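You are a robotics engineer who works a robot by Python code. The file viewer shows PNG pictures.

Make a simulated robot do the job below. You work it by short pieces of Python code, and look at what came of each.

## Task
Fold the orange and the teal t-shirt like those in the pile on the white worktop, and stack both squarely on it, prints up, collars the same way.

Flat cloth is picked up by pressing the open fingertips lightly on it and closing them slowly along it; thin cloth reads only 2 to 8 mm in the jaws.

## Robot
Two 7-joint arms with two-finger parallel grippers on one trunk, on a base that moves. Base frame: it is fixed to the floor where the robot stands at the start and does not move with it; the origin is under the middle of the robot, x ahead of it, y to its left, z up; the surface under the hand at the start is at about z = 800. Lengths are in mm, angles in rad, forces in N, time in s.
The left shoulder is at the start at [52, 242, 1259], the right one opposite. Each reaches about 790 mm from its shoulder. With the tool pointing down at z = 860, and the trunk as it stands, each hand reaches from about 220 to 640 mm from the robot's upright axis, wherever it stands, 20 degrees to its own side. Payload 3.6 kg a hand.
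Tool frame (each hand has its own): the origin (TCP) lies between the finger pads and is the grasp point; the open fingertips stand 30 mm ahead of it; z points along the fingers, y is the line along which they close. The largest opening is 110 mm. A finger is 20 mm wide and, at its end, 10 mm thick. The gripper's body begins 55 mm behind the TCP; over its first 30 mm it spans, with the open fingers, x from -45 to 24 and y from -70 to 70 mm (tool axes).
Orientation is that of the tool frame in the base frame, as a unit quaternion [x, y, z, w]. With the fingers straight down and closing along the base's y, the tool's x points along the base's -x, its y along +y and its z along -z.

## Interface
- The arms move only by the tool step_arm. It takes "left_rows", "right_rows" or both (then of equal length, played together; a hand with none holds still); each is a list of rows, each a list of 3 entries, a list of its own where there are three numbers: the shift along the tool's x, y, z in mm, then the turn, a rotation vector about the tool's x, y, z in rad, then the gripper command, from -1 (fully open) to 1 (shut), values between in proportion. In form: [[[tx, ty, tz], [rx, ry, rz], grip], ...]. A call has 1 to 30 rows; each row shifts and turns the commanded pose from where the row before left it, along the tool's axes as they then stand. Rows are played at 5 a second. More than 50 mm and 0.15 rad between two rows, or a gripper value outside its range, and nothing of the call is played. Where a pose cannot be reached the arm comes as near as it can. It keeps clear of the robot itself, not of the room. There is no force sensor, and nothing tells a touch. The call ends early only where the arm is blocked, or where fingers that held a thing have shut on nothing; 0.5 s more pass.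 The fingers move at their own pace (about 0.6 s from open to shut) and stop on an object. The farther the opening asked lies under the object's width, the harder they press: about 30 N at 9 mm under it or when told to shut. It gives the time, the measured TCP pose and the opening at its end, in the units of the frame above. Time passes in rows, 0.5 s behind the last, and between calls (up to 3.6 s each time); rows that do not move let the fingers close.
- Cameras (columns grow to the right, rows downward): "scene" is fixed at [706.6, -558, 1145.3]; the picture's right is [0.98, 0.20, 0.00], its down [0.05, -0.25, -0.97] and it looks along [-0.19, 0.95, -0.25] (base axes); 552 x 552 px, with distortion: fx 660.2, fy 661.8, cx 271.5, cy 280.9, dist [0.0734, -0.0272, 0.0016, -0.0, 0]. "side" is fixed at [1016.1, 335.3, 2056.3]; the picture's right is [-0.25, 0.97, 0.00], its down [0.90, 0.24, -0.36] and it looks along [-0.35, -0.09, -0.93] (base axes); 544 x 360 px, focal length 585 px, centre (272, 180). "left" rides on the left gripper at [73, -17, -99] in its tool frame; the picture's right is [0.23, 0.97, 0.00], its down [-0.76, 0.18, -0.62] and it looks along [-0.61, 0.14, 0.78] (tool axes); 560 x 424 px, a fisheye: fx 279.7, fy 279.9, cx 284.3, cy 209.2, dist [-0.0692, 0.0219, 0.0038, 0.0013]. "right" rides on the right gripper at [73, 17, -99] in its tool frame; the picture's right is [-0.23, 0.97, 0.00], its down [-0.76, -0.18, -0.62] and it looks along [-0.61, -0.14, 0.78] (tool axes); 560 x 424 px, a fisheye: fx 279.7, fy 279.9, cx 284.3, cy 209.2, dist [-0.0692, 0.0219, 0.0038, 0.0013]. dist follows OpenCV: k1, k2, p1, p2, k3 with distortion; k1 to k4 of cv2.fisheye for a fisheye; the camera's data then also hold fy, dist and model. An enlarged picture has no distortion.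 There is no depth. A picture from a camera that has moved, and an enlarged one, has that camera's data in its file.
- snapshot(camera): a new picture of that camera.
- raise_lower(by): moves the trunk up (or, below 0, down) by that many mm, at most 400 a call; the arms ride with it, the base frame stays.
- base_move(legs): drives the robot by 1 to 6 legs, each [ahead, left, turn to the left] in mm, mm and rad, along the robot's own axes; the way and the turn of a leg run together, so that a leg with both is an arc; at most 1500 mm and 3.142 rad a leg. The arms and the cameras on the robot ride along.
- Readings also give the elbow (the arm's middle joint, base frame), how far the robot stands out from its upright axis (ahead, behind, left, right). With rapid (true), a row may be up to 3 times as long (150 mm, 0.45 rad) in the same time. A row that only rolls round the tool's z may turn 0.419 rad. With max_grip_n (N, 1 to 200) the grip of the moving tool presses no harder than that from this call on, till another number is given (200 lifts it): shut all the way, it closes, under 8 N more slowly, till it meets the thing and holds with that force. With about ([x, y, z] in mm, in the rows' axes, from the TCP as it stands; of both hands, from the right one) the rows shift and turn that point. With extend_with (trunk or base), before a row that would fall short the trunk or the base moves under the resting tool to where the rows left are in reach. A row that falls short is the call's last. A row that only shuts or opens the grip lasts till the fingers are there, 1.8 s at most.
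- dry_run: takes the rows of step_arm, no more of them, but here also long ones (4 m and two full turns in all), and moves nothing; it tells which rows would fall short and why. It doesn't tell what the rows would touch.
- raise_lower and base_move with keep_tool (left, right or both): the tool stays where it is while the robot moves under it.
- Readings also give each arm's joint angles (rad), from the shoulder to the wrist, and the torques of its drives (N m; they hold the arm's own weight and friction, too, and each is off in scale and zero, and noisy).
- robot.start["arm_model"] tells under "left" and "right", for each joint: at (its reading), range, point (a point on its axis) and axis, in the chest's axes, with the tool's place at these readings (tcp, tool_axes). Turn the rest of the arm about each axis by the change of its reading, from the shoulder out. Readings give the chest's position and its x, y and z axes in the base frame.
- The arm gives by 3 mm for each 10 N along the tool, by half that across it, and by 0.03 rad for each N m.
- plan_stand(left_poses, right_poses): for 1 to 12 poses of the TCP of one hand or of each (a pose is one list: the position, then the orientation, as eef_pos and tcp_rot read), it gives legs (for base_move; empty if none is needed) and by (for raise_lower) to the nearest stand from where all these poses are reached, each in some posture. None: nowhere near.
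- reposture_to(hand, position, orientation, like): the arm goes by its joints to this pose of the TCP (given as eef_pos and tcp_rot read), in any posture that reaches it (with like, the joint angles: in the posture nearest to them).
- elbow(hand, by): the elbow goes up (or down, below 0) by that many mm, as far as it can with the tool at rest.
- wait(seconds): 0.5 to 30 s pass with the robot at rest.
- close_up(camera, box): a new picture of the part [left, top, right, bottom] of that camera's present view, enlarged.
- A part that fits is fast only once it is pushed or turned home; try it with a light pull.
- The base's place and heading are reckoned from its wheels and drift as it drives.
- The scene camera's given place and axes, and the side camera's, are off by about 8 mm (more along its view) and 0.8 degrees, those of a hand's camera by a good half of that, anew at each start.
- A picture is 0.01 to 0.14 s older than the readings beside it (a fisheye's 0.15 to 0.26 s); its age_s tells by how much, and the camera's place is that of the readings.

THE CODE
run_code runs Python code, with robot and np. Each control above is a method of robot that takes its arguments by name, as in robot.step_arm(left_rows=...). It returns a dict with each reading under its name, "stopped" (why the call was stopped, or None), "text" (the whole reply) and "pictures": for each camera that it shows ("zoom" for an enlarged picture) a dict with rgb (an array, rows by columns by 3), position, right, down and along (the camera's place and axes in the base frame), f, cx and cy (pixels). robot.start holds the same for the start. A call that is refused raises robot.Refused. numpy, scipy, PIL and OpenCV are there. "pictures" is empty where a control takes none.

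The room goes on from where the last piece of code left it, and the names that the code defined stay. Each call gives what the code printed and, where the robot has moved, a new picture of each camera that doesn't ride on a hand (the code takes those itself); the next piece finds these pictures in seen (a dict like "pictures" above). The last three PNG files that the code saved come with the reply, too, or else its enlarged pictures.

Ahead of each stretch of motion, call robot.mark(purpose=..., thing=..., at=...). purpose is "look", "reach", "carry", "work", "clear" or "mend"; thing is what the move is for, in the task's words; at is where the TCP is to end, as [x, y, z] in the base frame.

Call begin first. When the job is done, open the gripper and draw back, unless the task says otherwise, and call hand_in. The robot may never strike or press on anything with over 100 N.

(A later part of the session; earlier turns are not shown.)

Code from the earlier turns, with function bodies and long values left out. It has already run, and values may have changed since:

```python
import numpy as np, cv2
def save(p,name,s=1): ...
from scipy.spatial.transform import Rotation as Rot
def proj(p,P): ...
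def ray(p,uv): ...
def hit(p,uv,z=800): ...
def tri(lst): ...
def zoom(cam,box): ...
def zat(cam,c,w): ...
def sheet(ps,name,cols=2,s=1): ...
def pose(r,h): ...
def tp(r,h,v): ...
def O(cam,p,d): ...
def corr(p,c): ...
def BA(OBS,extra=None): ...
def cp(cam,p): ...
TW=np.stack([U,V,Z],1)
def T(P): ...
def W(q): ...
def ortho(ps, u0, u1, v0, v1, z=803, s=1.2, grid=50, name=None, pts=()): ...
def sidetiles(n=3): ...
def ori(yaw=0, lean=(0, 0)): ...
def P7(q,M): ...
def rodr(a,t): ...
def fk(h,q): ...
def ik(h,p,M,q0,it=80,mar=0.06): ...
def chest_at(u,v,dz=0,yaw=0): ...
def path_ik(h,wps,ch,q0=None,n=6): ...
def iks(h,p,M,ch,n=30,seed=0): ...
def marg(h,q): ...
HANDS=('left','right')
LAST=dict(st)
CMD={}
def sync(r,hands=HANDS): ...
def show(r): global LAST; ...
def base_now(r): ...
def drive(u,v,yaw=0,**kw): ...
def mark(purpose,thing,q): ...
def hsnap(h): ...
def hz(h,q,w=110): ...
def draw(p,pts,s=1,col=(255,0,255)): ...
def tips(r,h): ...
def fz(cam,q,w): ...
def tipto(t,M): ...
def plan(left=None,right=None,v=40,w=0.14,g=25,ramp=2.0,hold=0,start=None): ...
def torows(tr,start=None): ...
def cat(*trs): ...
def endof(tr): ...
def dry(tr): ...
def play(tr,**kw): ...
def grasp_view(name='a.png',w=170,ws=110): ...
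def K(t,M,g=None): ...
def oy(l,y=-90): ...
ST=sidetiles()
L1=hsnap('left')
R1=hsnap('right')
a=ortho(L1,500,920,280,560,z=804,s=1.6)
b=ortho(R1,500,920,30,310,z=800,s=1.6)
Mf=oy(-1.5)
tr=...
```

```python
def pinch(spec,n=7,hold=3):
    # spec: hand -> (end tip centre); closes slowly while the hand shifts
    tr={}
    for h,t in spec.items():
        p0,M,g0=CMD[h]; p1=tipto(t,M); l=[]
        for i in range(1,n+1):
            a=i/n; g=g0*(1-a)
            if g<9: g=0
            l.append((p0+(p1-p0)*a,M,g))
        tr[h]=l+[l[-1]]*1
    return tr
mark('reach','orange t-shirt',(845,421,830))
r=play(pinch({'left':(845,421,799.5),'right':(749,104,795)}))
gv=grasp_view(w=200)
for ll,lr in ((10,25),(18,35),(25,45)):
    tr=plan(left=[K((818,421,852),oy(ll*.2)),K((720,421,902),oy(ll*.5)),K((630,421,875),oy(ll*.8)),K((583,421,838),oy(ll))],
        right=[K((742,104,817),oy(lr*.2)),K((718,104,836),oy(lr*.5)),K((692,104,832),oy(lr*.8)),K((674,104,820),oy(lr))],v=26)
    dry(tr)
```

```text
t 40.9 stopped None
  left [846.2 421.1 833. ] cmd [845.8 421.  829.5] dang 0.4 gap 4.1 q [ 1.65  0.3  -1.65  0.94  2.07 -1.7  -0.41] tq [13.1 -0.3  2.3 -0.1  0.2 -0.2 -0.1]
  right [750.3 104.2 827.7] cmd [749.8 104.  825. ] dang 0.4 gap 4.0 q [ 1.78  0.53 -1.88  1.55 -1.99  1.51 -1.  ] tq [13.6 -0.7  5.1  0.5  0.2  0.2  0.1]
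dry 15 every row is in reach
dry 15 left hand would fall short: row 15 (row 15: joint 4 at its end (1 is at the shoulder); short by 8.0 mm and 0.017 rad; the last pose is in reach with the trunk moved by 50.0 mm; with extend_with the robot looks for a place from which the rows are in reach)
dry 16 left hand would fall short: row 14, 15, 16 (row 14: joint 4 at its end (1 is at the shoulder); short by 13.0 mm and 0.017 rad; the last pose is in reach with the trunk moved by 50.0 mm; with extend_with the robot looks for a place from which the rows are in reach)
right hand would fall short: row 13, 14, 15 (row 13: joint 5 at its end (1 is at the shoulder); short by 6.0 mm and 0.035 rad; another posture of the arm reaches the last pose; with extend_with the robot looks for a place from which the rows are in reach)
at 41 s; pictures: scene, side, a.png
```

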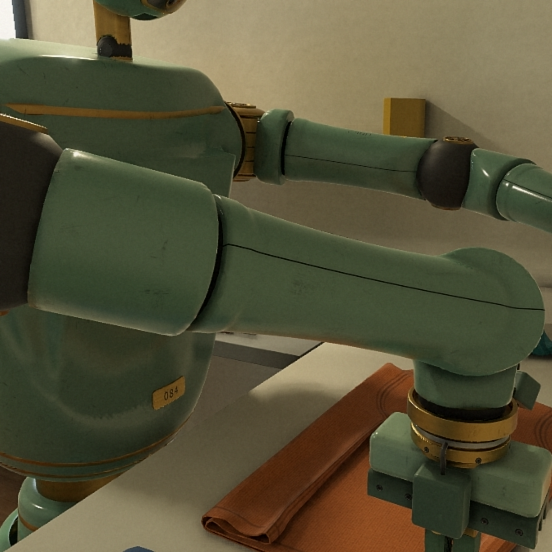

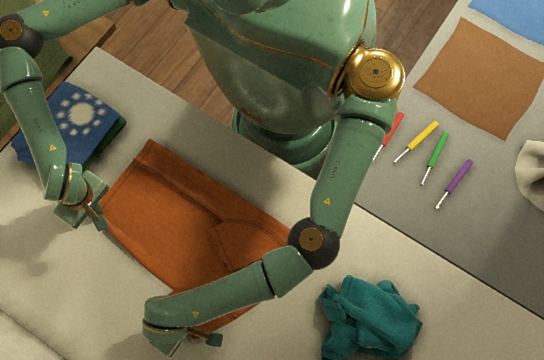

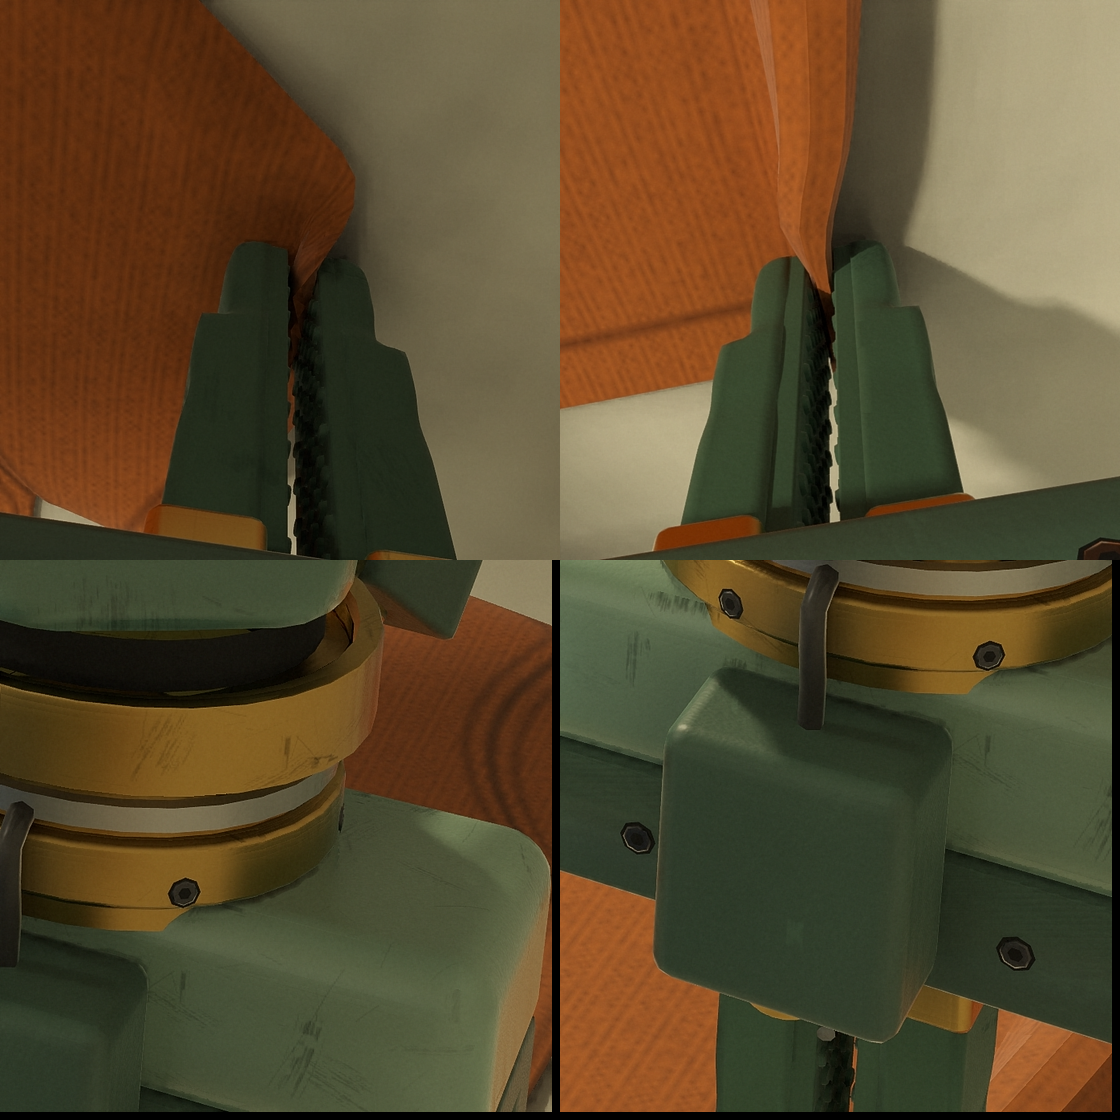

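```python
def edge_u(p,v,u0,u1,z=808,test=None):
    us=np.arange(u0,u1,.5 if u1>u0 else -.5); uv=proj(p,W(np.stack([us,np.full_like(us,v),np.full_like(us,z)],1))).astype(np.float32)
    c=cv2.remap(np.asarray(p['rgb']).astype(np.float32),uv[None,:,0]-.5,uv[None,:,1]-.5,cv2.INTER_LINEAR)[0]
    m=(c[:,0]>1.5*c[:,1]) if test is None else test(c)
    return us[np.argmax(m)] if m.any() else None
zz=fz('side',(560,250,805),230)
ed=[edge_u(zz,v,480,600) for v in (110,200,300,400)]; print(ed)
d=float(np.mean(ed))-532.; print(d)
ll,lr=10,35
mark('work','orange t-shirt',(583+d,421,868))
tr=plan(left=[K((818,421,852),oy(ll*.2)),K((722,421,902),oy(ll*.5)),K((634,421,875),oy(ll*.8)),K((582+d,421,836),oy(ll))],
        right=[K((743,104,817),oy(lr*.2)),K((720,104,835),oy(lr*.5)),K((694,104,831),oy(lr*.8)),K((673+d,104,820),oy(lr))],v=26)
if dry(tr): r=play(tr)
ST=sidetiles()
ortho(ST,450,850,0,650,z=808,s=1.6,name='a.png')
gv=grasp_view('b.png',w=300,ws=200)
```

```text
[np.float64(538.5), np.float64(538.0), np.float64(538.5), np.float64(539.0)]
6.5
dry 15 every row is in reach
t 45.1 stopped None
  left [582.7 421.1 866.1] cmd [583.3 421.  865.5] dang 0.1 gap 4.1 q [ 1.82  0.78 -1.87  2.42  1.7  -1.66  0.61] tq [10.7 -0.2  5.2  0.6  0.  -0.1 -0.1]
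  right [662.8 104.  844.9] cmd [662.3 104.  844.6] dang 0.1 gap 3.8 q [ 2.22  0.39 -2.53  2.34 -2.86  1.24  0.39] tq [12.3 -0.3  4.4  0.3 -0.4  0.2  0. ]
at 45 s; pictures: scene, side, a.png, b.png
```

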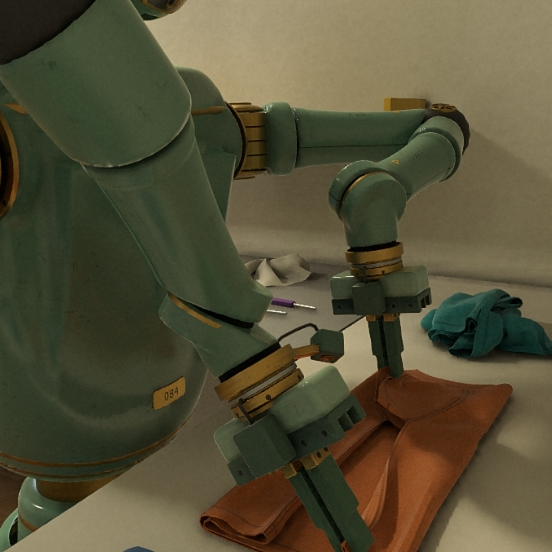

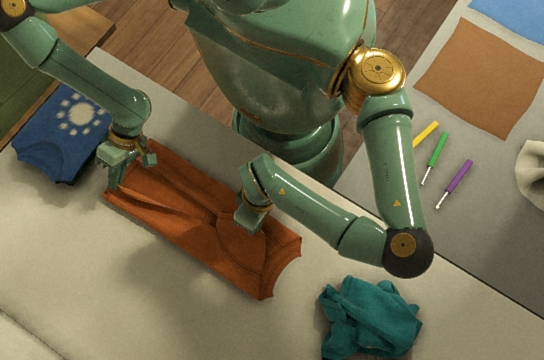

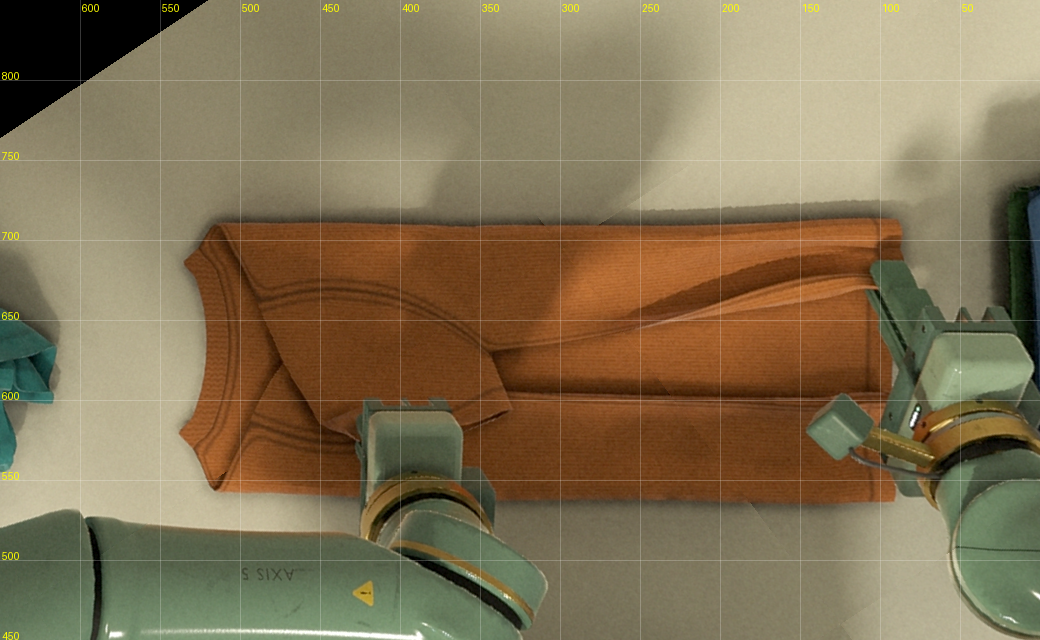

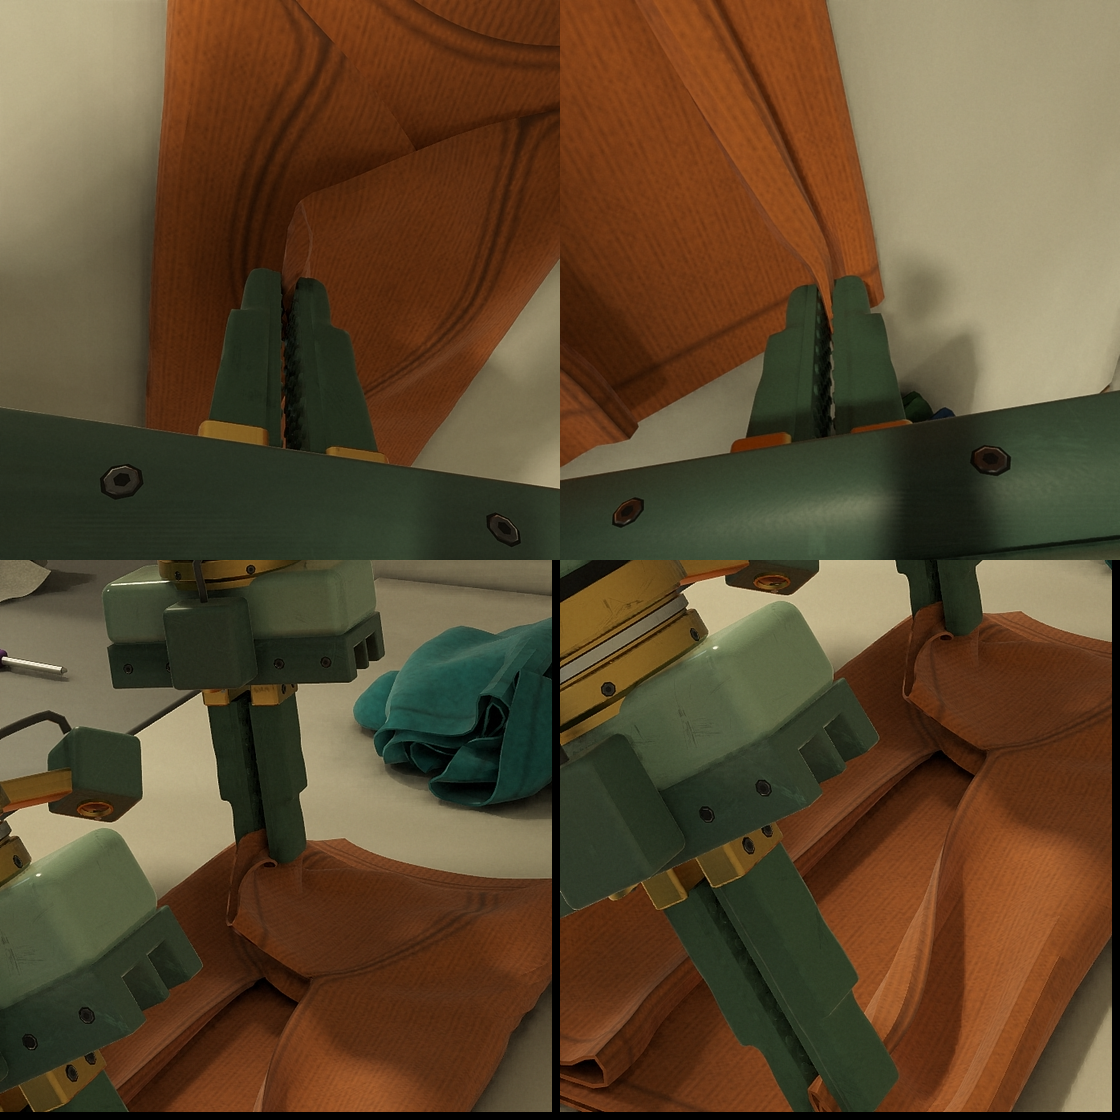

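```python
rel=plan(left=[K((586,421,838),oy(9),26),K((575,405,872),oy(3),34)],
        right=[K((677,104,823),oy(34),22),K((648,104,852),oy(22),32)],v=30,g=14,ramp=1)
def ov(y,lu,lv): return ori(y,(lu,lv))
def test(lu,uL=692,uR=560):
    e=endof(rel)
    ap=plan(left=[K((660,280,895),ov(-135,0,0),44),K((uL,108,850),ov(-180,-lu,4),46)],right=[K((590,104,870),ov(-45,10,0),44),K((uR,108,850),ov(0,lu,4),46)],start=e)
    dry(cat(rel,ap))
    e=endof(ap)
    f=plan(left=[K((uL,108,801),ov(-180,-lu,4),46),K((uL,175,880),ov(-180,-lu,0),0),K((uL,305,935),ov(-180,-lu,-5)),K((uL,430,890),ov(-180,-lu,-10)),K((uL,478,842),ov(-180,-lu,-15))],
           right=[K((uR,108,798),ov(0,lu,4),46),K((uR,175,880),ov(0,lu,0),0),K((uR,305,935),ov(0,lu,-5)),K((uR,430,890),ov(0,lu,-10)),K((uR,478,842),ov(0,lu,-15))],start=e)
    dry(cat(rel,ap,f)); return ap,f
for lu in (0,6): ap,f=test(lu)
```

```text
dry 19 every row is in reach
dry 34 right hand would fall short: row 28, 29, 30 (row 28: joint 2 at its end (1 is at the shoulder); short by 40.0 mm and 0.035 rad; no clear posture reaches the last pose from here; it does with the base -141.0 mm ahead and 141.0 to the left; with extend_with the robot looks for a place from which the rows are in reach)
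dry 19 left hand would fall short: row 19 (row 19: joint 2 at its end (1 is at the shoulder); short by 5.0 mm and 0.017 rad; the last pose is in reach with the trunk moved by -100.0 mm; with extend_with the robot looks for a place from which the rows are in reach)
dry 34 left hand would fall short: row 17, 18, 19 (row 17: joint 2 at its end (1 is at the shoulder); short by 5.0 mm and 0.017 rad; another posture of the arm reaches the last pose; with extend_with the robot looks for a place from which the rows are in reach)
right hand would fall short: row 27, 28, 29, 30 (row 27: joint 2 at its end (1 is at the shoulder); short by 5.0 mm and 0.0 rad; no clear posture reaches the last pose from here; it does with the base -141.0 mm ahead and 141.0 to the left; with extend_with the robot looks for a place from which the rows are in reach)
at 45 s; pictures: scene, side
```

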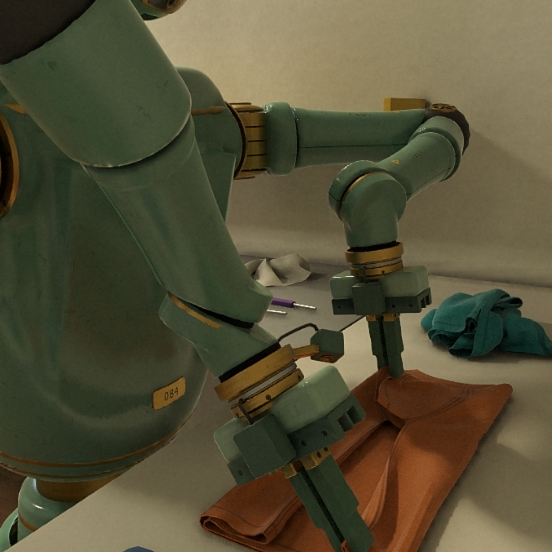

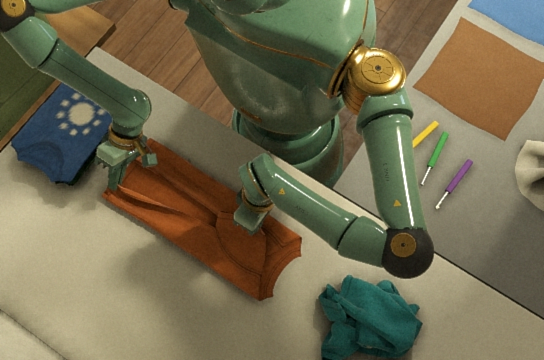

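```python
uL,uR=691,561
e=endof(rel)
ap=plan(left=[K((660,280,895),ov(-135,0,0),44),K((uL,108,850),ov(-180,0,4),46)],right=[K((590,104,870),ov(-45,10,0),44),K((uR,108,850),ov(0,0,4),46)],start=e)
e=endof(ap)
for h,ve,le in ((990,362,-10),(990,362,-20),(1010,340,-20),(1010,340,-30)):
    pts=[((108,800),4,46),((115,900),0,0),((125,h),-5,0),((230,h-35),le*.5,0),((ve-35,885),le*.8,0),((ve,845),le,0)]
    f=plan(left=[K((uL,)+p,ov(-180,0,l),g) for p,l,g in pts],right=[K((uR,)+p,ov(0,0,l),g) for p,l,g in pts],start=e)
    print(h,ve,le); dry(cat(rel,ap,f))
```

```text
990 362 -10
dry 35 every row is in reach
990 362 -20
dry 35 every row is in reach
1010 340 -20
dry 35 every row is in reach
1010 340 -30
dry 35 every row is in reach
at 45 s; pictures: scene, side
```

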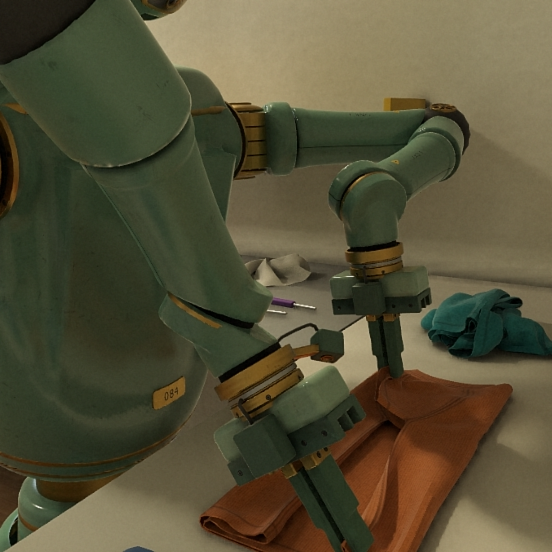

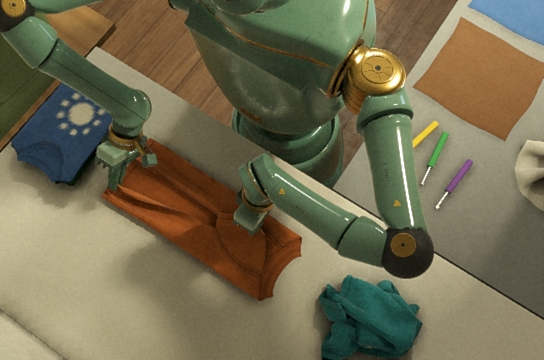

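```python
mark('clear','orange t-shirt',(575,405,902))
full=plan(left=[K((586,421,838),oy(9),26),K((575,405,872),oy(3),34),K((660,280,895),ov(-135,0,0),44),K((uL,108,850),ov(-180,0,4),46)],
        right=[K((677,104,823),oy(34),22),K((648,104,852),oy(22),32),K((585,104,868),ov(-45,8,0),44),K((uR,108,850),ov(0,0,4),46)],v=35,g=13,ramp=1.5)
if dry(full):
    n=5
    r=play({h:l[:n] for h,l in full.items()})
    mark('reach','orange t-shirt',(uL,108,880))
    r=play({h:l[n:] for h,l in full.items()})
ST=sidetiles()
ortho(ST,450,850,0,650,z=810,s=1.6,name='a.png')
L1=hsnap('left'); R1=hsnap('right')
a=ortho(L1,600,800,30,260,z=812,s=2.4,grid=20); b=ortho(R1,480,680,30,260,z=808,s=2.4,grid=20)
sheet([a,b,fz('scene',(620,100,820),230),fz('scene',(620,430,820),170)],'b.png')
```

```text
dry 17 every row is in reach
t 47.4 stopped None
  left [581.8 392.5 907.2] cmd [581.4 392.5 908.1] dang 0.2 gap 35.8 q [ 1.95  0.68 -1.81  2.32  2.03 -1.66  0.5 ] tq [11.7 -0.4  5.8 -0.3  0.  -0.  -0.1]
  right [627.7 104.1 884.1] cmd [627.3 104.  884.8] dang 0.3 gap 34.7 q [ 2.28  0.59 -2.31  2.37 -2.32  1.22 -0.12] tq [12.6 -1.6  5.6 -1.  -0.2  0.   0. ]
t 50.3 stopped None
  left [691.2 106.2 878.9] cmd [691.  105.9 879.9] dang 0.4 gap 45.7 q [ 1.65 -0.38 -1.53  0.89  2.05 -2.   -1.21] tq [14.  -1.2  4.4  0.9 -0.   0.  -0. ]
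  right [561.1 105.6 879.7] cmd [561.  105.9 879.9] dang 0.3 gap 46.8 q [ 2.26  0.67 -2.27  2.41 -1.92  1.14 -1.83] tq [11.2 -1.1  5.4  0.   0.  -0.1  0.1]
at 50 s; pictures: scene, side, a.png, b.png
```

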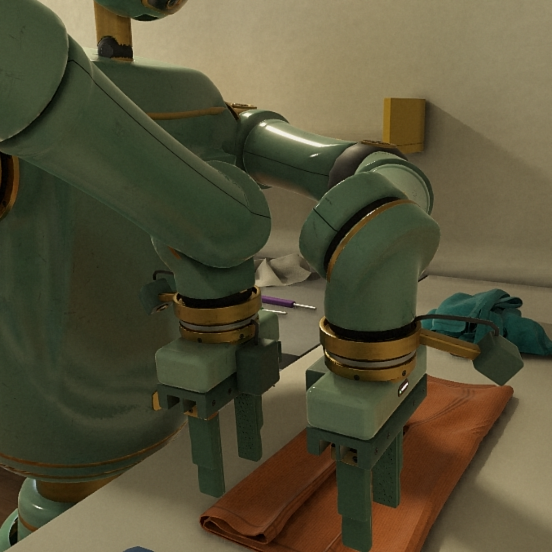

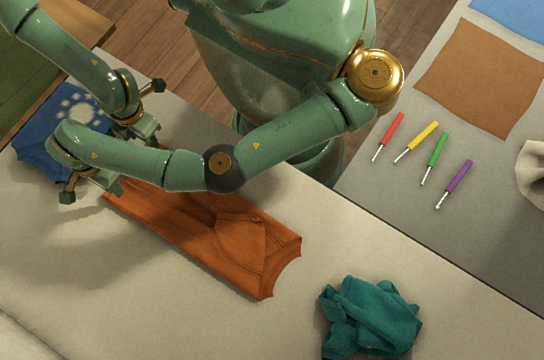

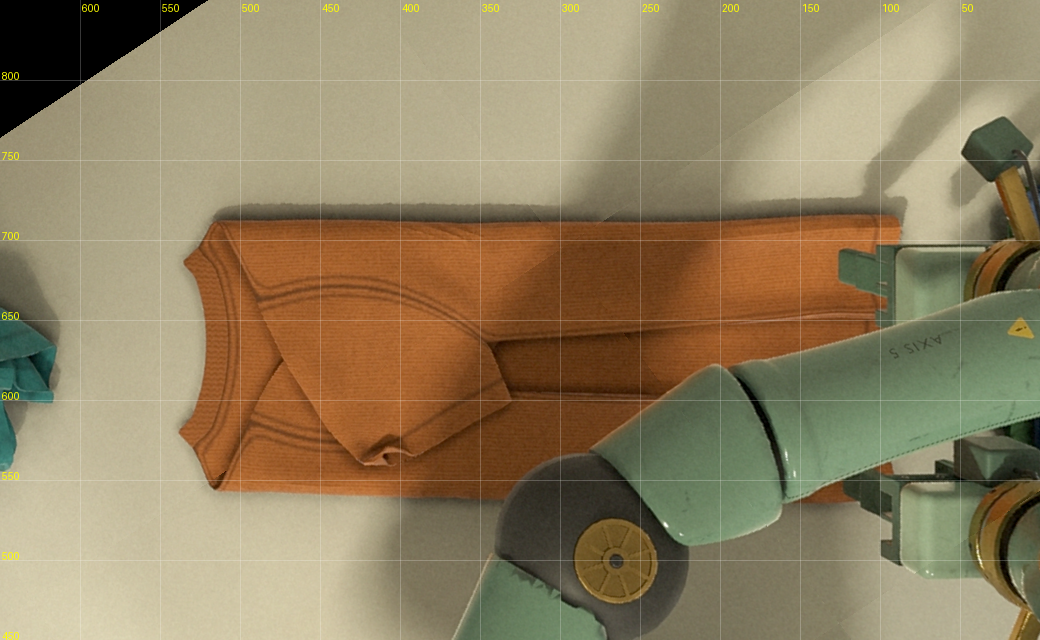

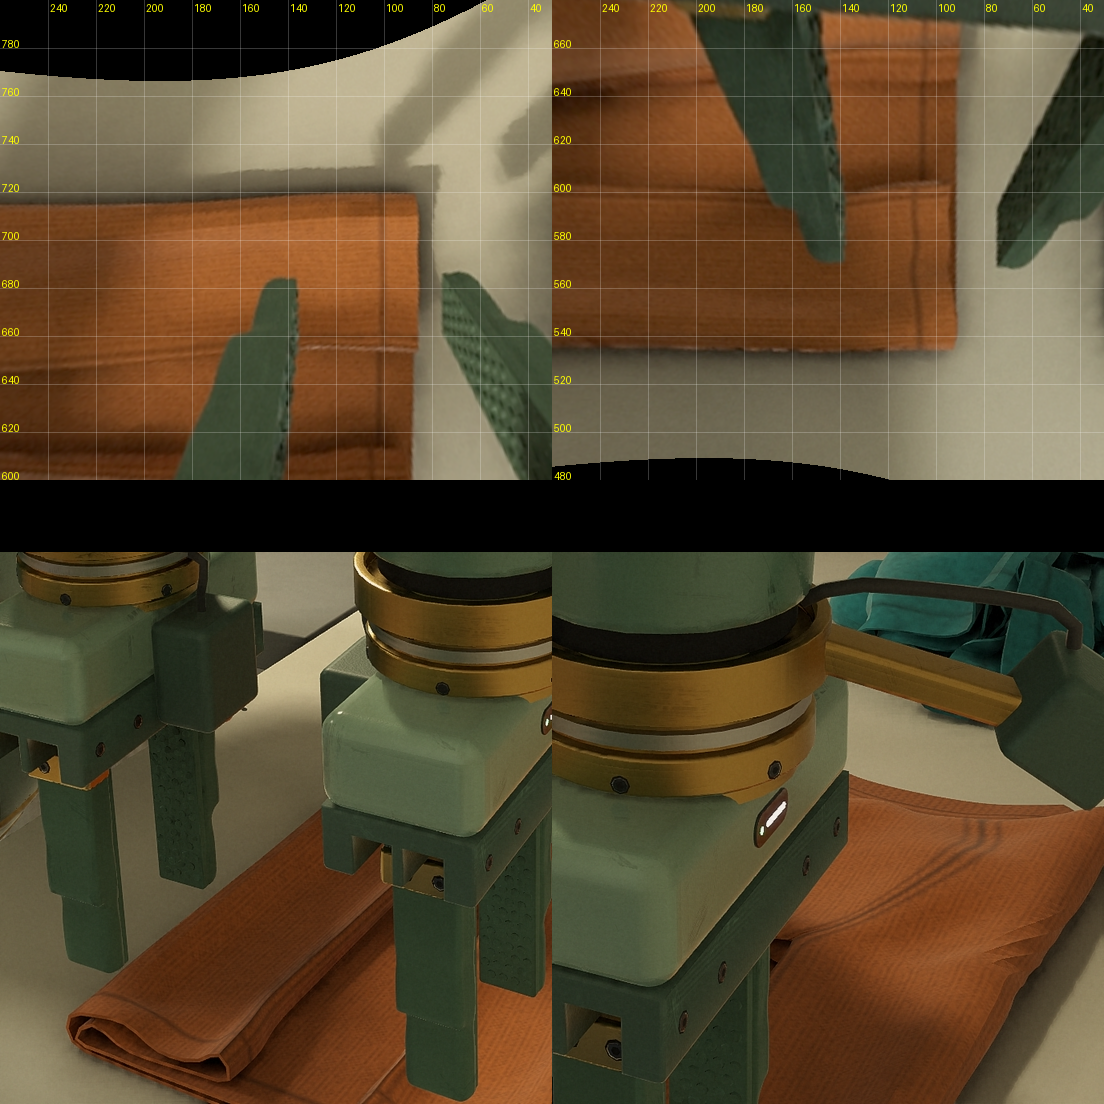

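```python
ML=ov(-180,0,4); MR=ov(0,0,4)
mark('reach','orange t-shirt',(691,104,831))
tr=plan(left=[K((691,105,801.5),ML,46)],right=[K((563,109,797),MR,46)],v=15,ramp=1.5)
if dry(tr): r=play(tr)
gv=grasp_view(w=200,ws=130)
```

```text
dry 6 every row is in reach
t 51.7 stopped None
  left [691.2 103.5 833.5] cmd [691.  102.9 831.4] dang 0.3 gap 45.7 q [ 1.55 -0.42 -1.57  0.8   1.93 -1.9  -1.3 ] tq [10.9 -3.7  3.6  1.3  0.5  0.5 -0.1]
  right [563.5 106.6 829.6] cmd [563.  106.9 826.9] dang 0.4 gap 46.8 q [ 2.07  0.66 -2.28  2.34 -2.11  1.13 -1.78] tq [ 9.4 -1.2  3.5  1.   0.3  0.1  0.1]
at 52 s; pictures: scene, side, a.png
```

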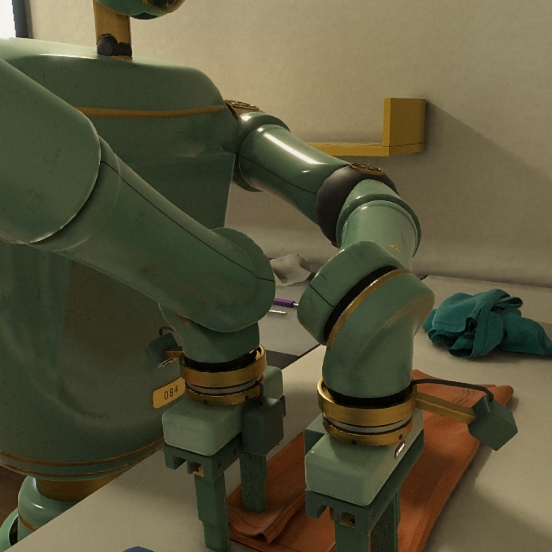

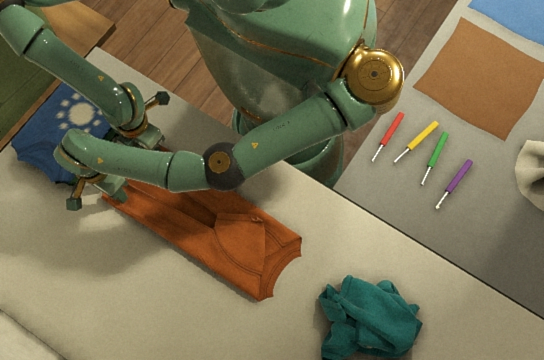

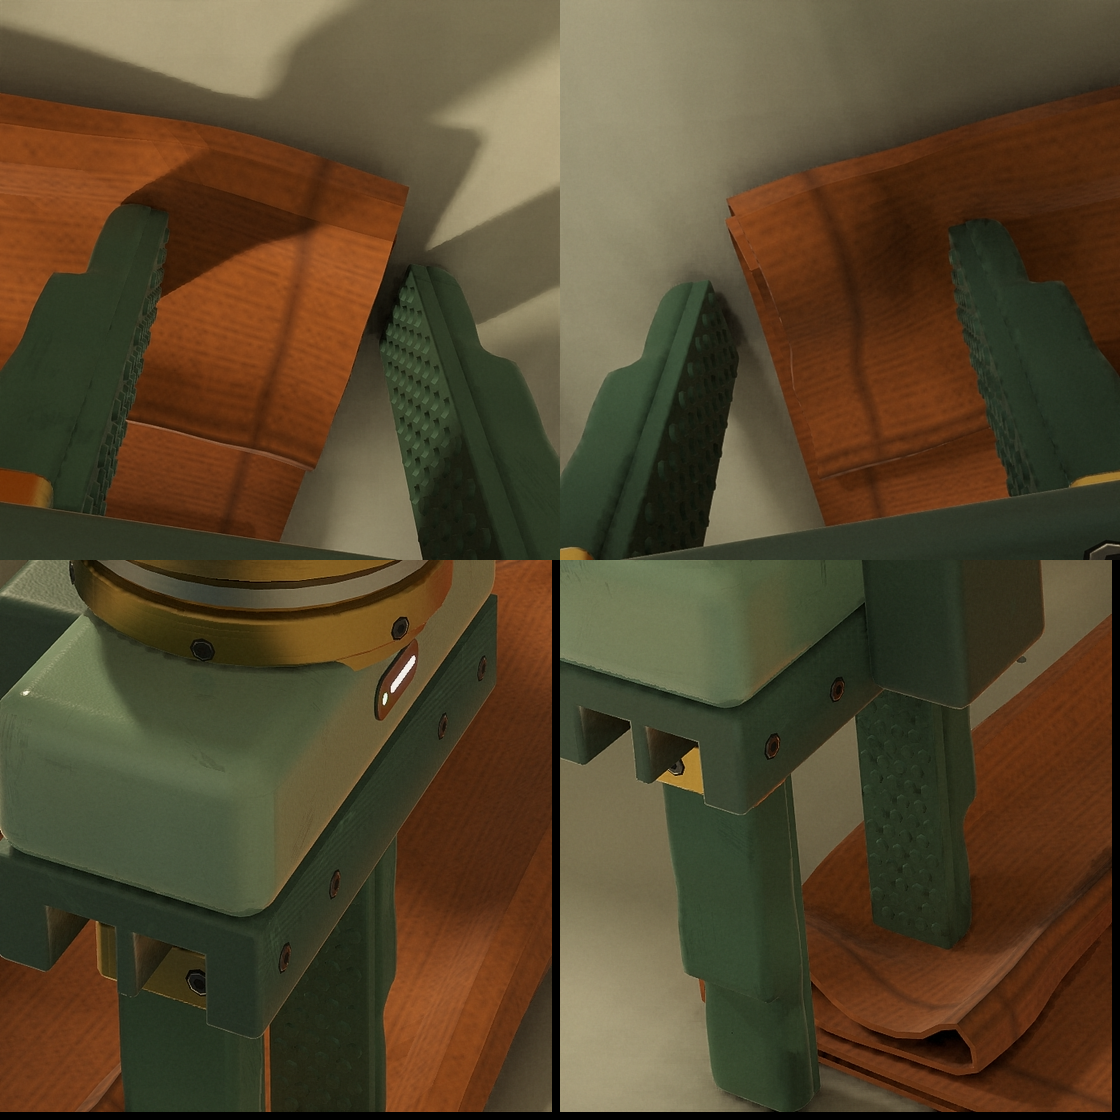

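```python
def pinch(spec,n=7,gend=9):
    tr={}
    for h,(t,M1) in spec.items():
        p0,M,g0=CMD[h]; t0=p0+30*M[:,2]; l=[]; rv=Rot.from_matrix(M1@M.T).as_rotvec()
        for i in range(1,n+1):
            a=i/n; g=g0*(1-a); Mi=Rot.from_rotvec(rv*a).as_matrix()@M
            if g<gend: g=0
            l.append((tipto(t0+(np.array(t)-t0)*a,Mi),Mi,g))
        tr[h]=l+[l[-1]]
    return tr
mark('reach','orange t-shirt',(691,117,831))
r=play(pinch({'left':((691,121,801),ov(-180,0,9)),'right':((563,125,797),ov(0,0,9))}))
gv=grasp_view(w=200,ws=130)
```

```text
t 53.4 stopped None
  left [691.1 114.3 833.6] cmd [691.  116.3 830.6] dang 1.6 gap 7.4 q [ 1.53 -0.41 -1.54  0.81  1.92 -1.99 -1.25] tq [11.  -1.   2.2 -0.2 -0.2 -0.2 -0.1]
  right [562.9 119.4 829.6] cmd [563.  120.3 826.6] dang 0.2 gap 6.7 q [ 2.04  0.69 -2.25  2.34 -2.11  1.07 -1.77] tq [ 8.3 -2.1  4.   0.8  0.  -0.1  0.1]
at 53 s; pictures: scene, side, a.png
```

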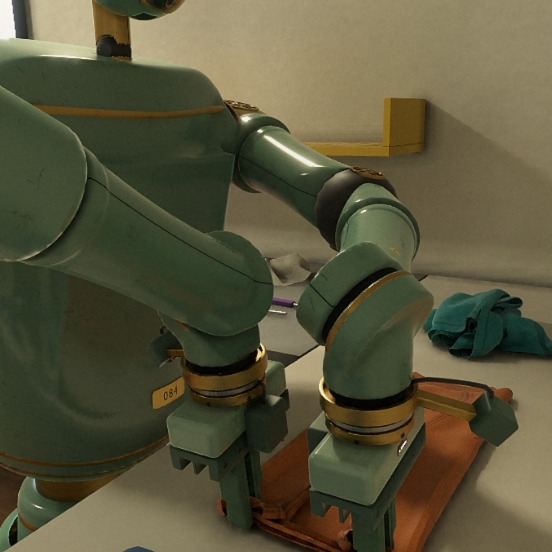

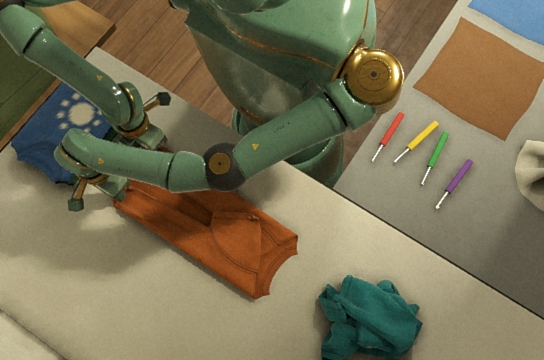

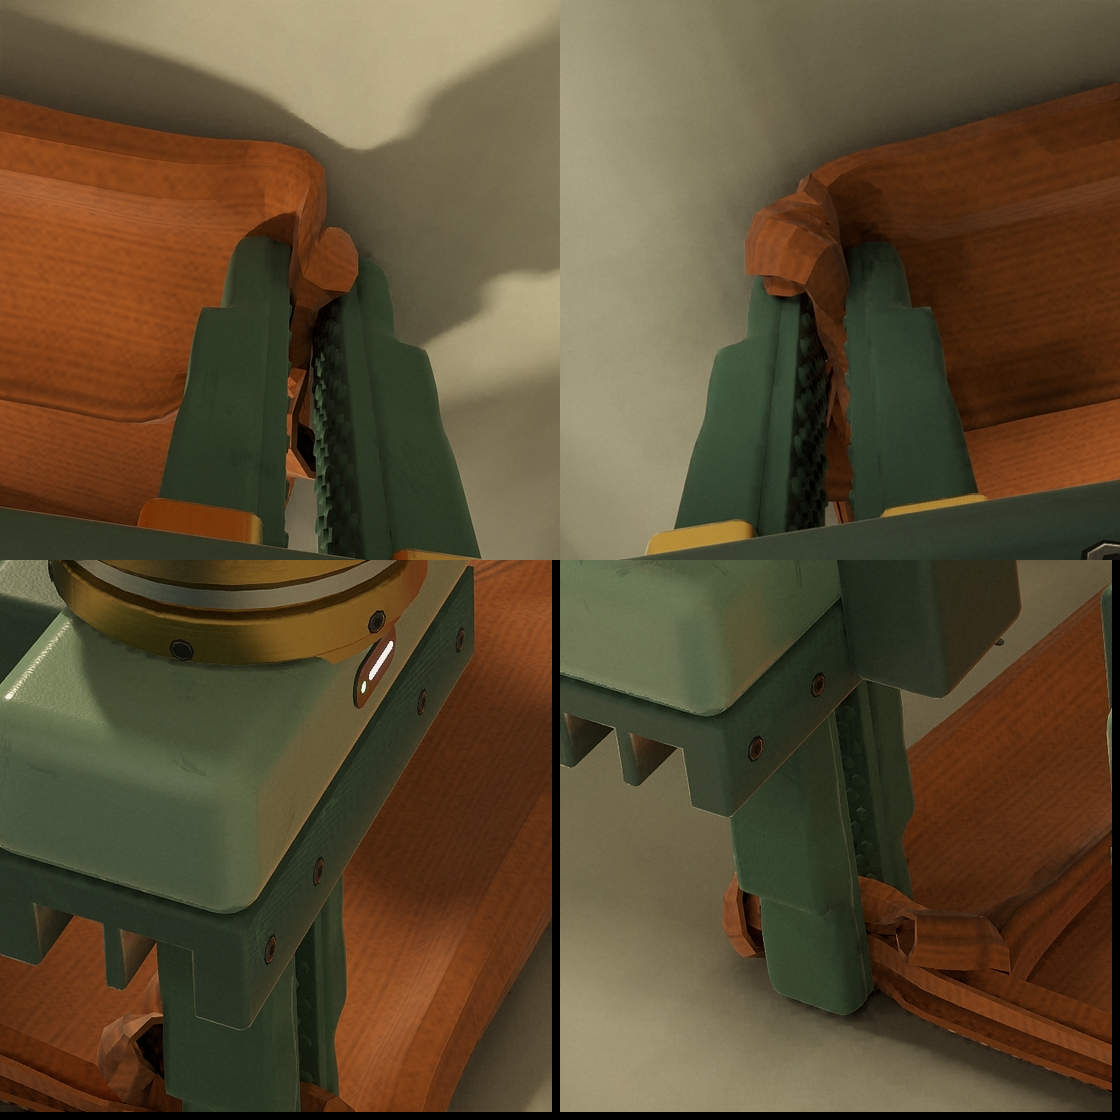

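```python
uL,uR=691,563
mark('work','orange t-shirt',(uL,135,1030))
pts=[((119,860),2,0),((118,940),-3,0),((128,1002),-7,0)]
tr=plan(left=[K((uL,p[0]-2,p[1]+2),ov(-180,0,l),g) for p,l,g in pts],right=[K((uR,p[0]+2,p[1]-2),ov(0,0,l),g) for p,l,g in pts],v=24)
if dry(tr): r=play(tr)
ST=sidetiles()
ortho(ST,450,850,0,650,z=806,s=1.6,name='a.png')
save(fz('scene',(620,200,880),400),'b.png',1.5)
```

```text
dry 11 every row is in reach
t 56.2 stopped None
  left [ 691.9  134.7 1032.8] cmd [ 691.   129.7 1033.8] dang 1.5 gap 6.8 q [ 1.85 -0.15 -1.29  1.21  2.28 -2.11 -1.04] tq [15.   0.3  5.8 -0.5 -0.1 -0.  -0.1]
  right [ 563.4  133.8 1029.7] cmd [ 563.   133.7 1029.8] dang 0.3 gap 4.9 q [ 2.54  0.54 -1.96  2.26 -1.52  1.61 -2.13] tq [10.3 -0.4  5.3 -2.2  0.2  0.3  0.1]
at 56 s; pictures: scene, side, a.png, b.png
```

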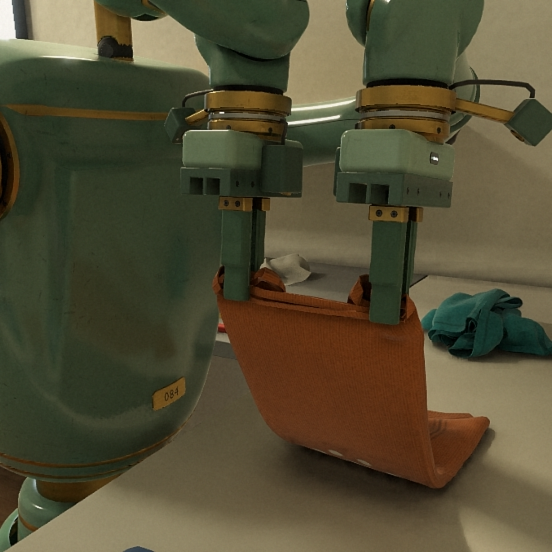

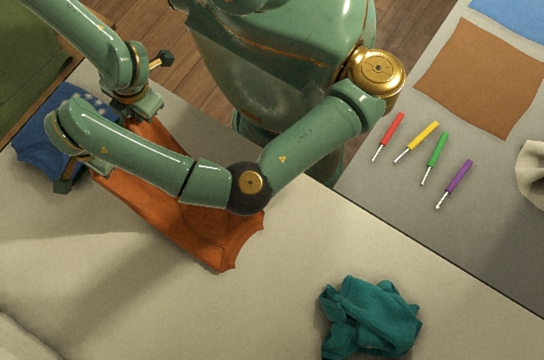

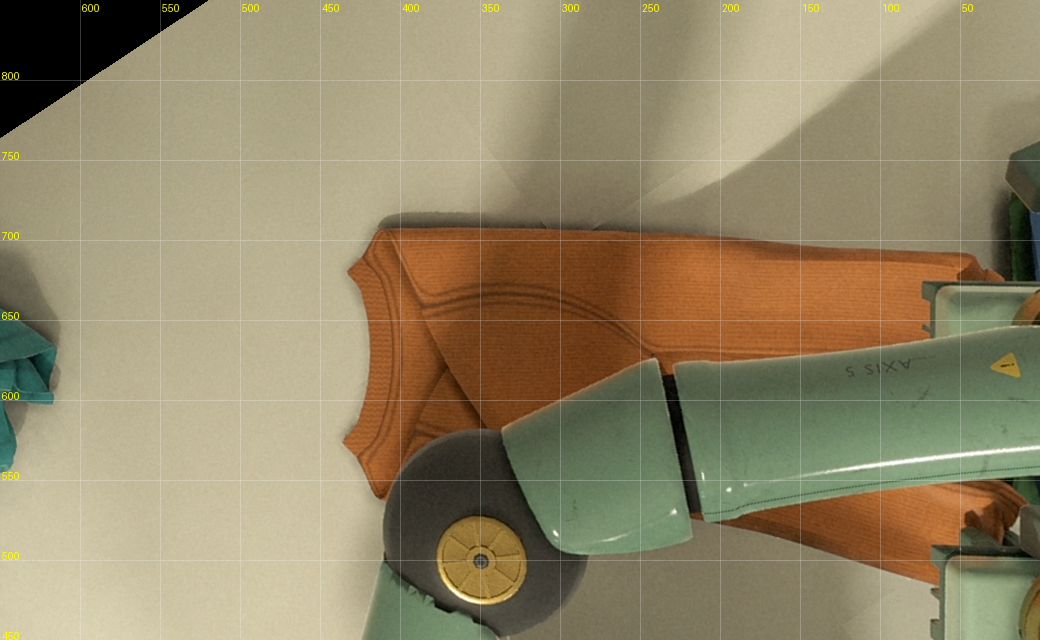

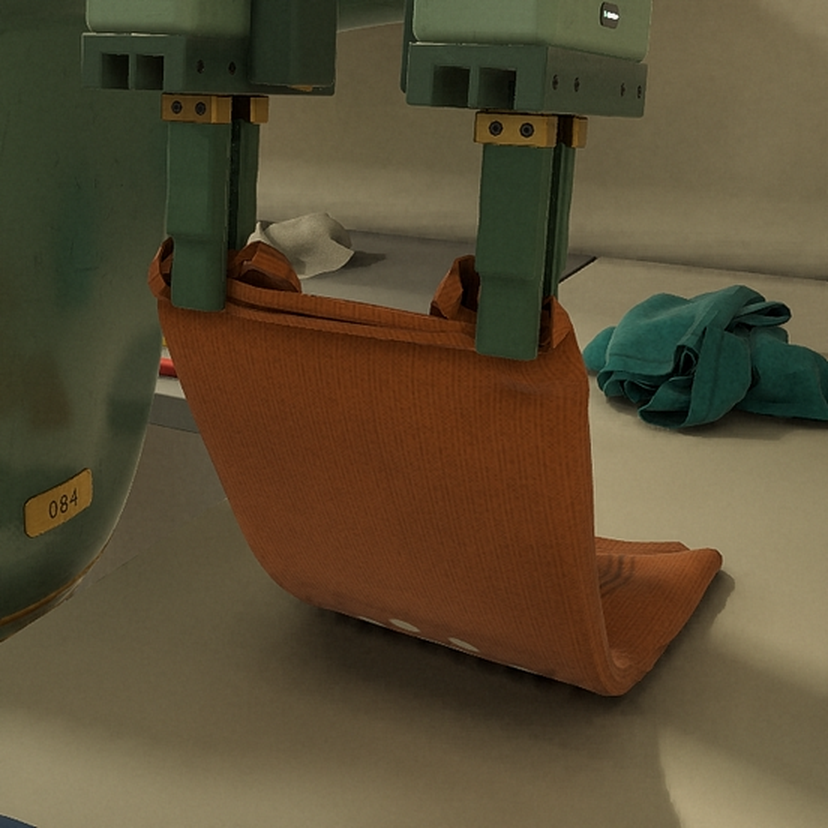

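```python
def resync(r,hands=HANDS,tol=1.8):
    for h in hands:
        p,M=pose(r,h); p=T(p); M=TW.T@M
        if np.linalg.norm(p-CMD[h][0])>tol or Rot.from_matrix(M@CMD[h][1].T).magnitude()>0.012: CMD[h][0]=p; CMD[h][1]=M; print('resync',h)
resync(LAST)
for le in (-25,-18,-12,-6):
    pts=[((230,968),le*.55),((335,895),le*.85),((375,845),le)]
    tr=plan(left=[K((690,p[0],p[1]+2),ov(-180,0,l)) for p,l in pts],right=[K((562,p[0]+2,p[1]-2),ov(0,0,l)) for p,l in pts],v=26)
    ex=plan(left=[K((690,390,880),ov(-180,0,le*.6),30)],right=[K((562,392,876),ov(0,0,le*.6),30)],start=endof(tr))
    if dry(cat(tr,ex)): break
print(le)
mark('work','orange t-shirt',(690,385,875))
r=play(tr)
ST=sidetiles()
ortho(ST,450,850,0,650,z=815,s=1.6,name='a.png')
sheet([fz('scene',(620,300,840),260),hz('left',(690,370,830),330),hz('right',(560,370,830),330)],'b.png')
```

```text
resync left
dry 18 right hand would fall short: row 13 (row 13: joint 2, 5 at its end (1 is at the shoulder); short by 8.0 mm and 0.017 rad; the last pose is in reach with the trunk moved by 50.0 mm; with extend_with the robot looks for a place from which the rows are in reach)
dry 18 every row is in reach
-18
t 59.6 stopped None
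  left [688.8 384.1 875.9] cmd [690.  384.3 875.5] dang 0.3 gap 6.7 q [ 1.24  0.67 -1.06  1.9   1.96 -1.9  -1.44] tq [13.1  1.4  6.   1.8  0.1  0.2 -0.1]
  right [562.1 385.8 871.8] cmd [562.  386.3 871.5] dang 0.1 gap 4.9 q [ 1.9  -0.41 -1.88  1.37 -1.94  1.89 -2.02] tq [12.6  1.6  6.4 -0.3  0.2  0.3  0.1]
at 60 s; pictures: scene, side, a.png, b.png
```

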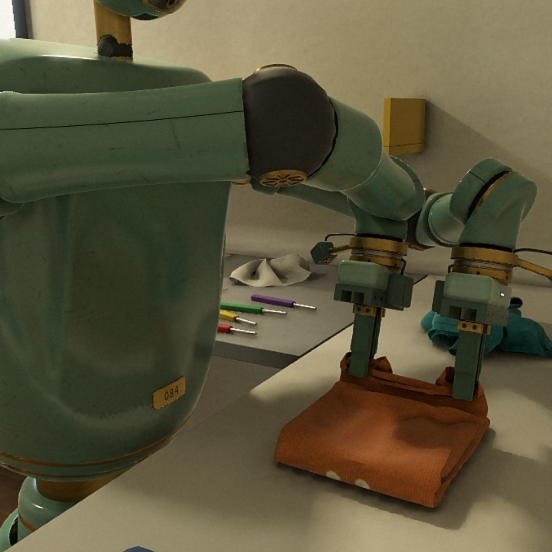

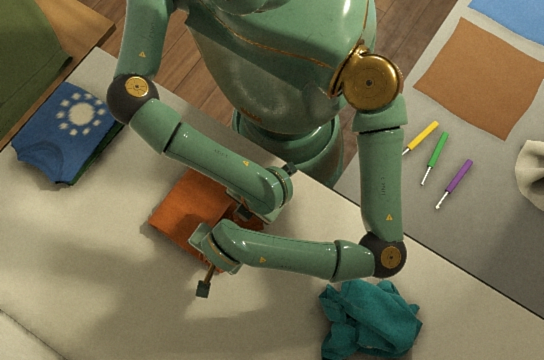

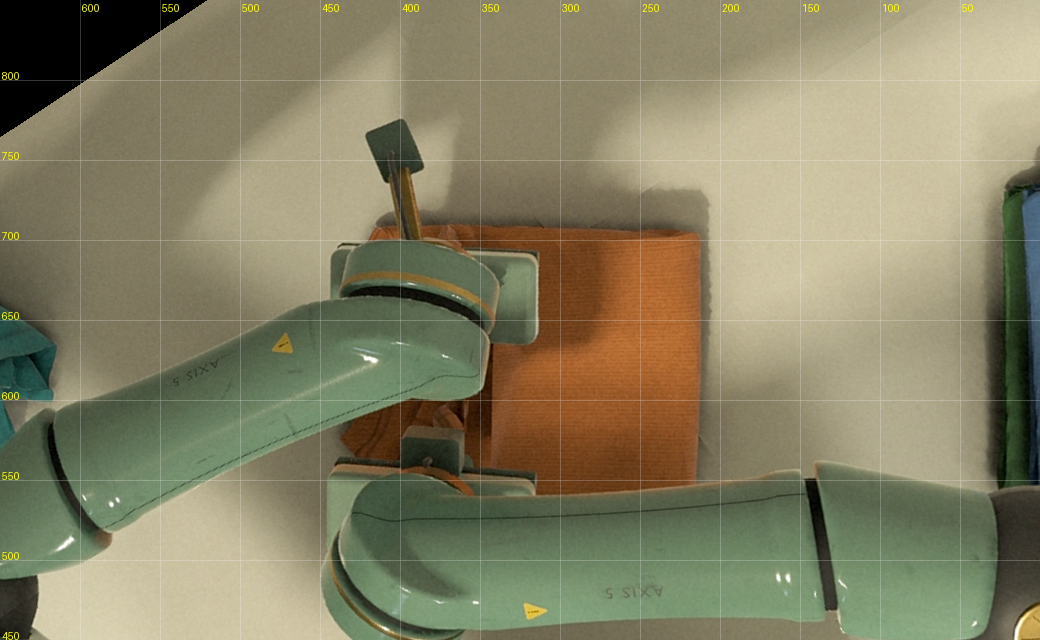

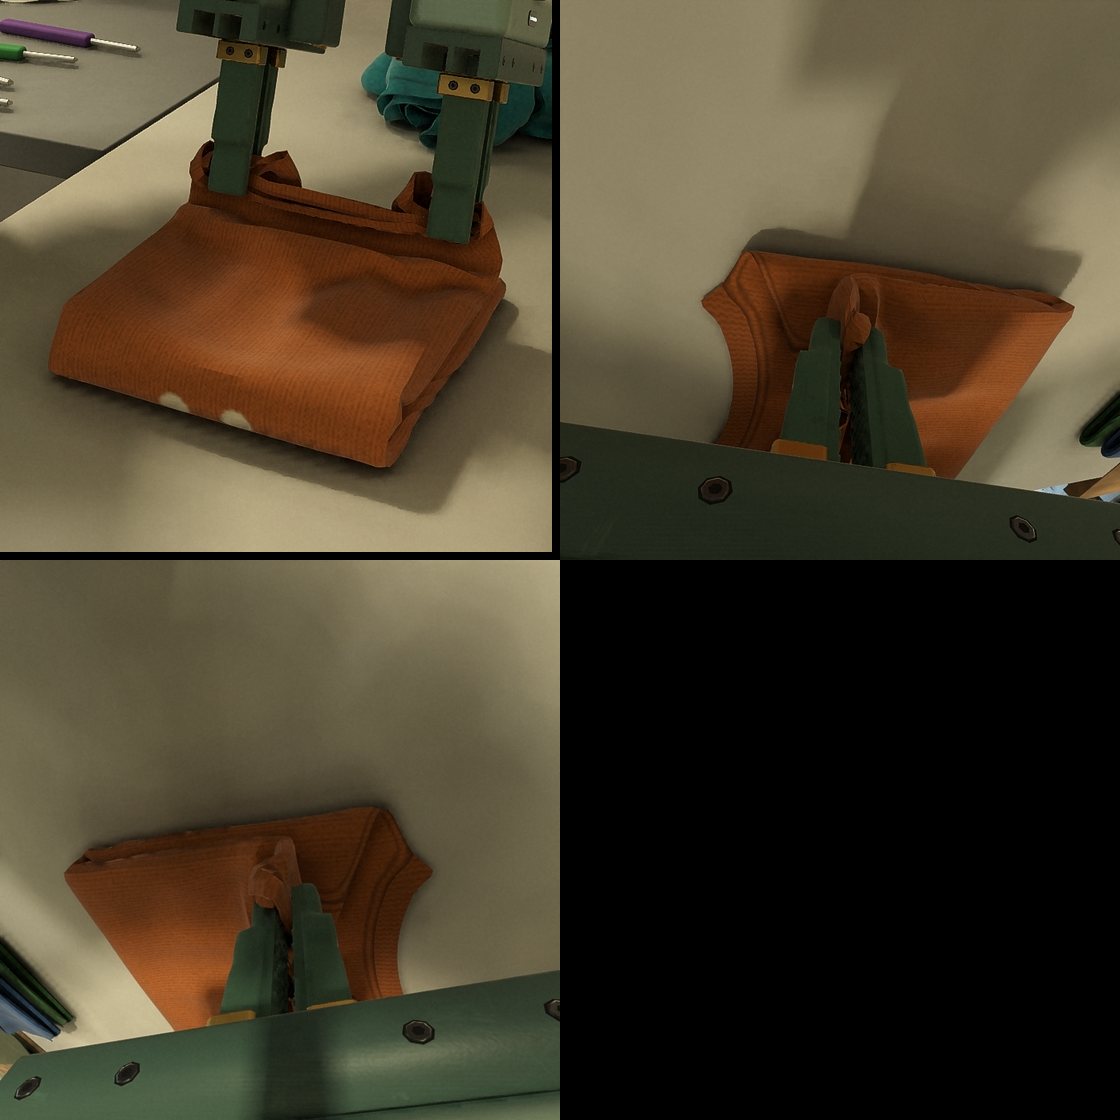

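```python
mark('clear','orange t-shirt',(690,236,905))
tr=plan(left=[K((690,381,847),ov(-180,0,-15),28),K((690,390,885),ov(-180,0,-9),36),K((689,320,905),ov(-180,0,-2),50),K((686,236,872),ov(-180,0,6),56)],
        right=[K((562,382,843),ov(0,0,-15),28),K((562,392,881),ov(0,0,-9),36),K((561,320,901),ov(0,0,-2),50),K((559,236,868),ov(0,0,6),56)],v=28,g=12,ramp=1.5)
if dry(tr): r=play(tr)
ST=sidetiles()
ortho(ST,450,850,0,650,z=815,s=1.6,name='a.png')
L1=hsnap('left'); R1=hsnap('right')
a=ortho(L1,560,760,180,460,z=820,s=2,grid=20); b=ortho(R1,490,690,180,460,z=816,s=2,grid=20)
sheet([a,b,fz('scene',(620,300,840),260),hz('left',(660,400,830),200)],'b.png')
```

```text
dry 12 every row is in reach
t 62.8 stopped None
  left [685.6 232.8 902.2] cmd [686.  232.9 901.8] dang 0.1 gap 54.7 q [ 1.63  0.06 -1.46  1.49  2.17 -2.19 -0.96] tq [14.5 -0.6  6.7  0.4  0.  -0.  -0.1]
  right [559.3 232.8 897.9] cmd [559.  232.9 897.8] dang 0.3 gap 56.5 q [ 1.84  0.38 -1.73  2.21 -2.11  1.59 -1.78] tq [12.4 -1.   7.   0.5  0.   0.   0. ]
at 63 s; pictures: scene, side, a.png, b.png
```

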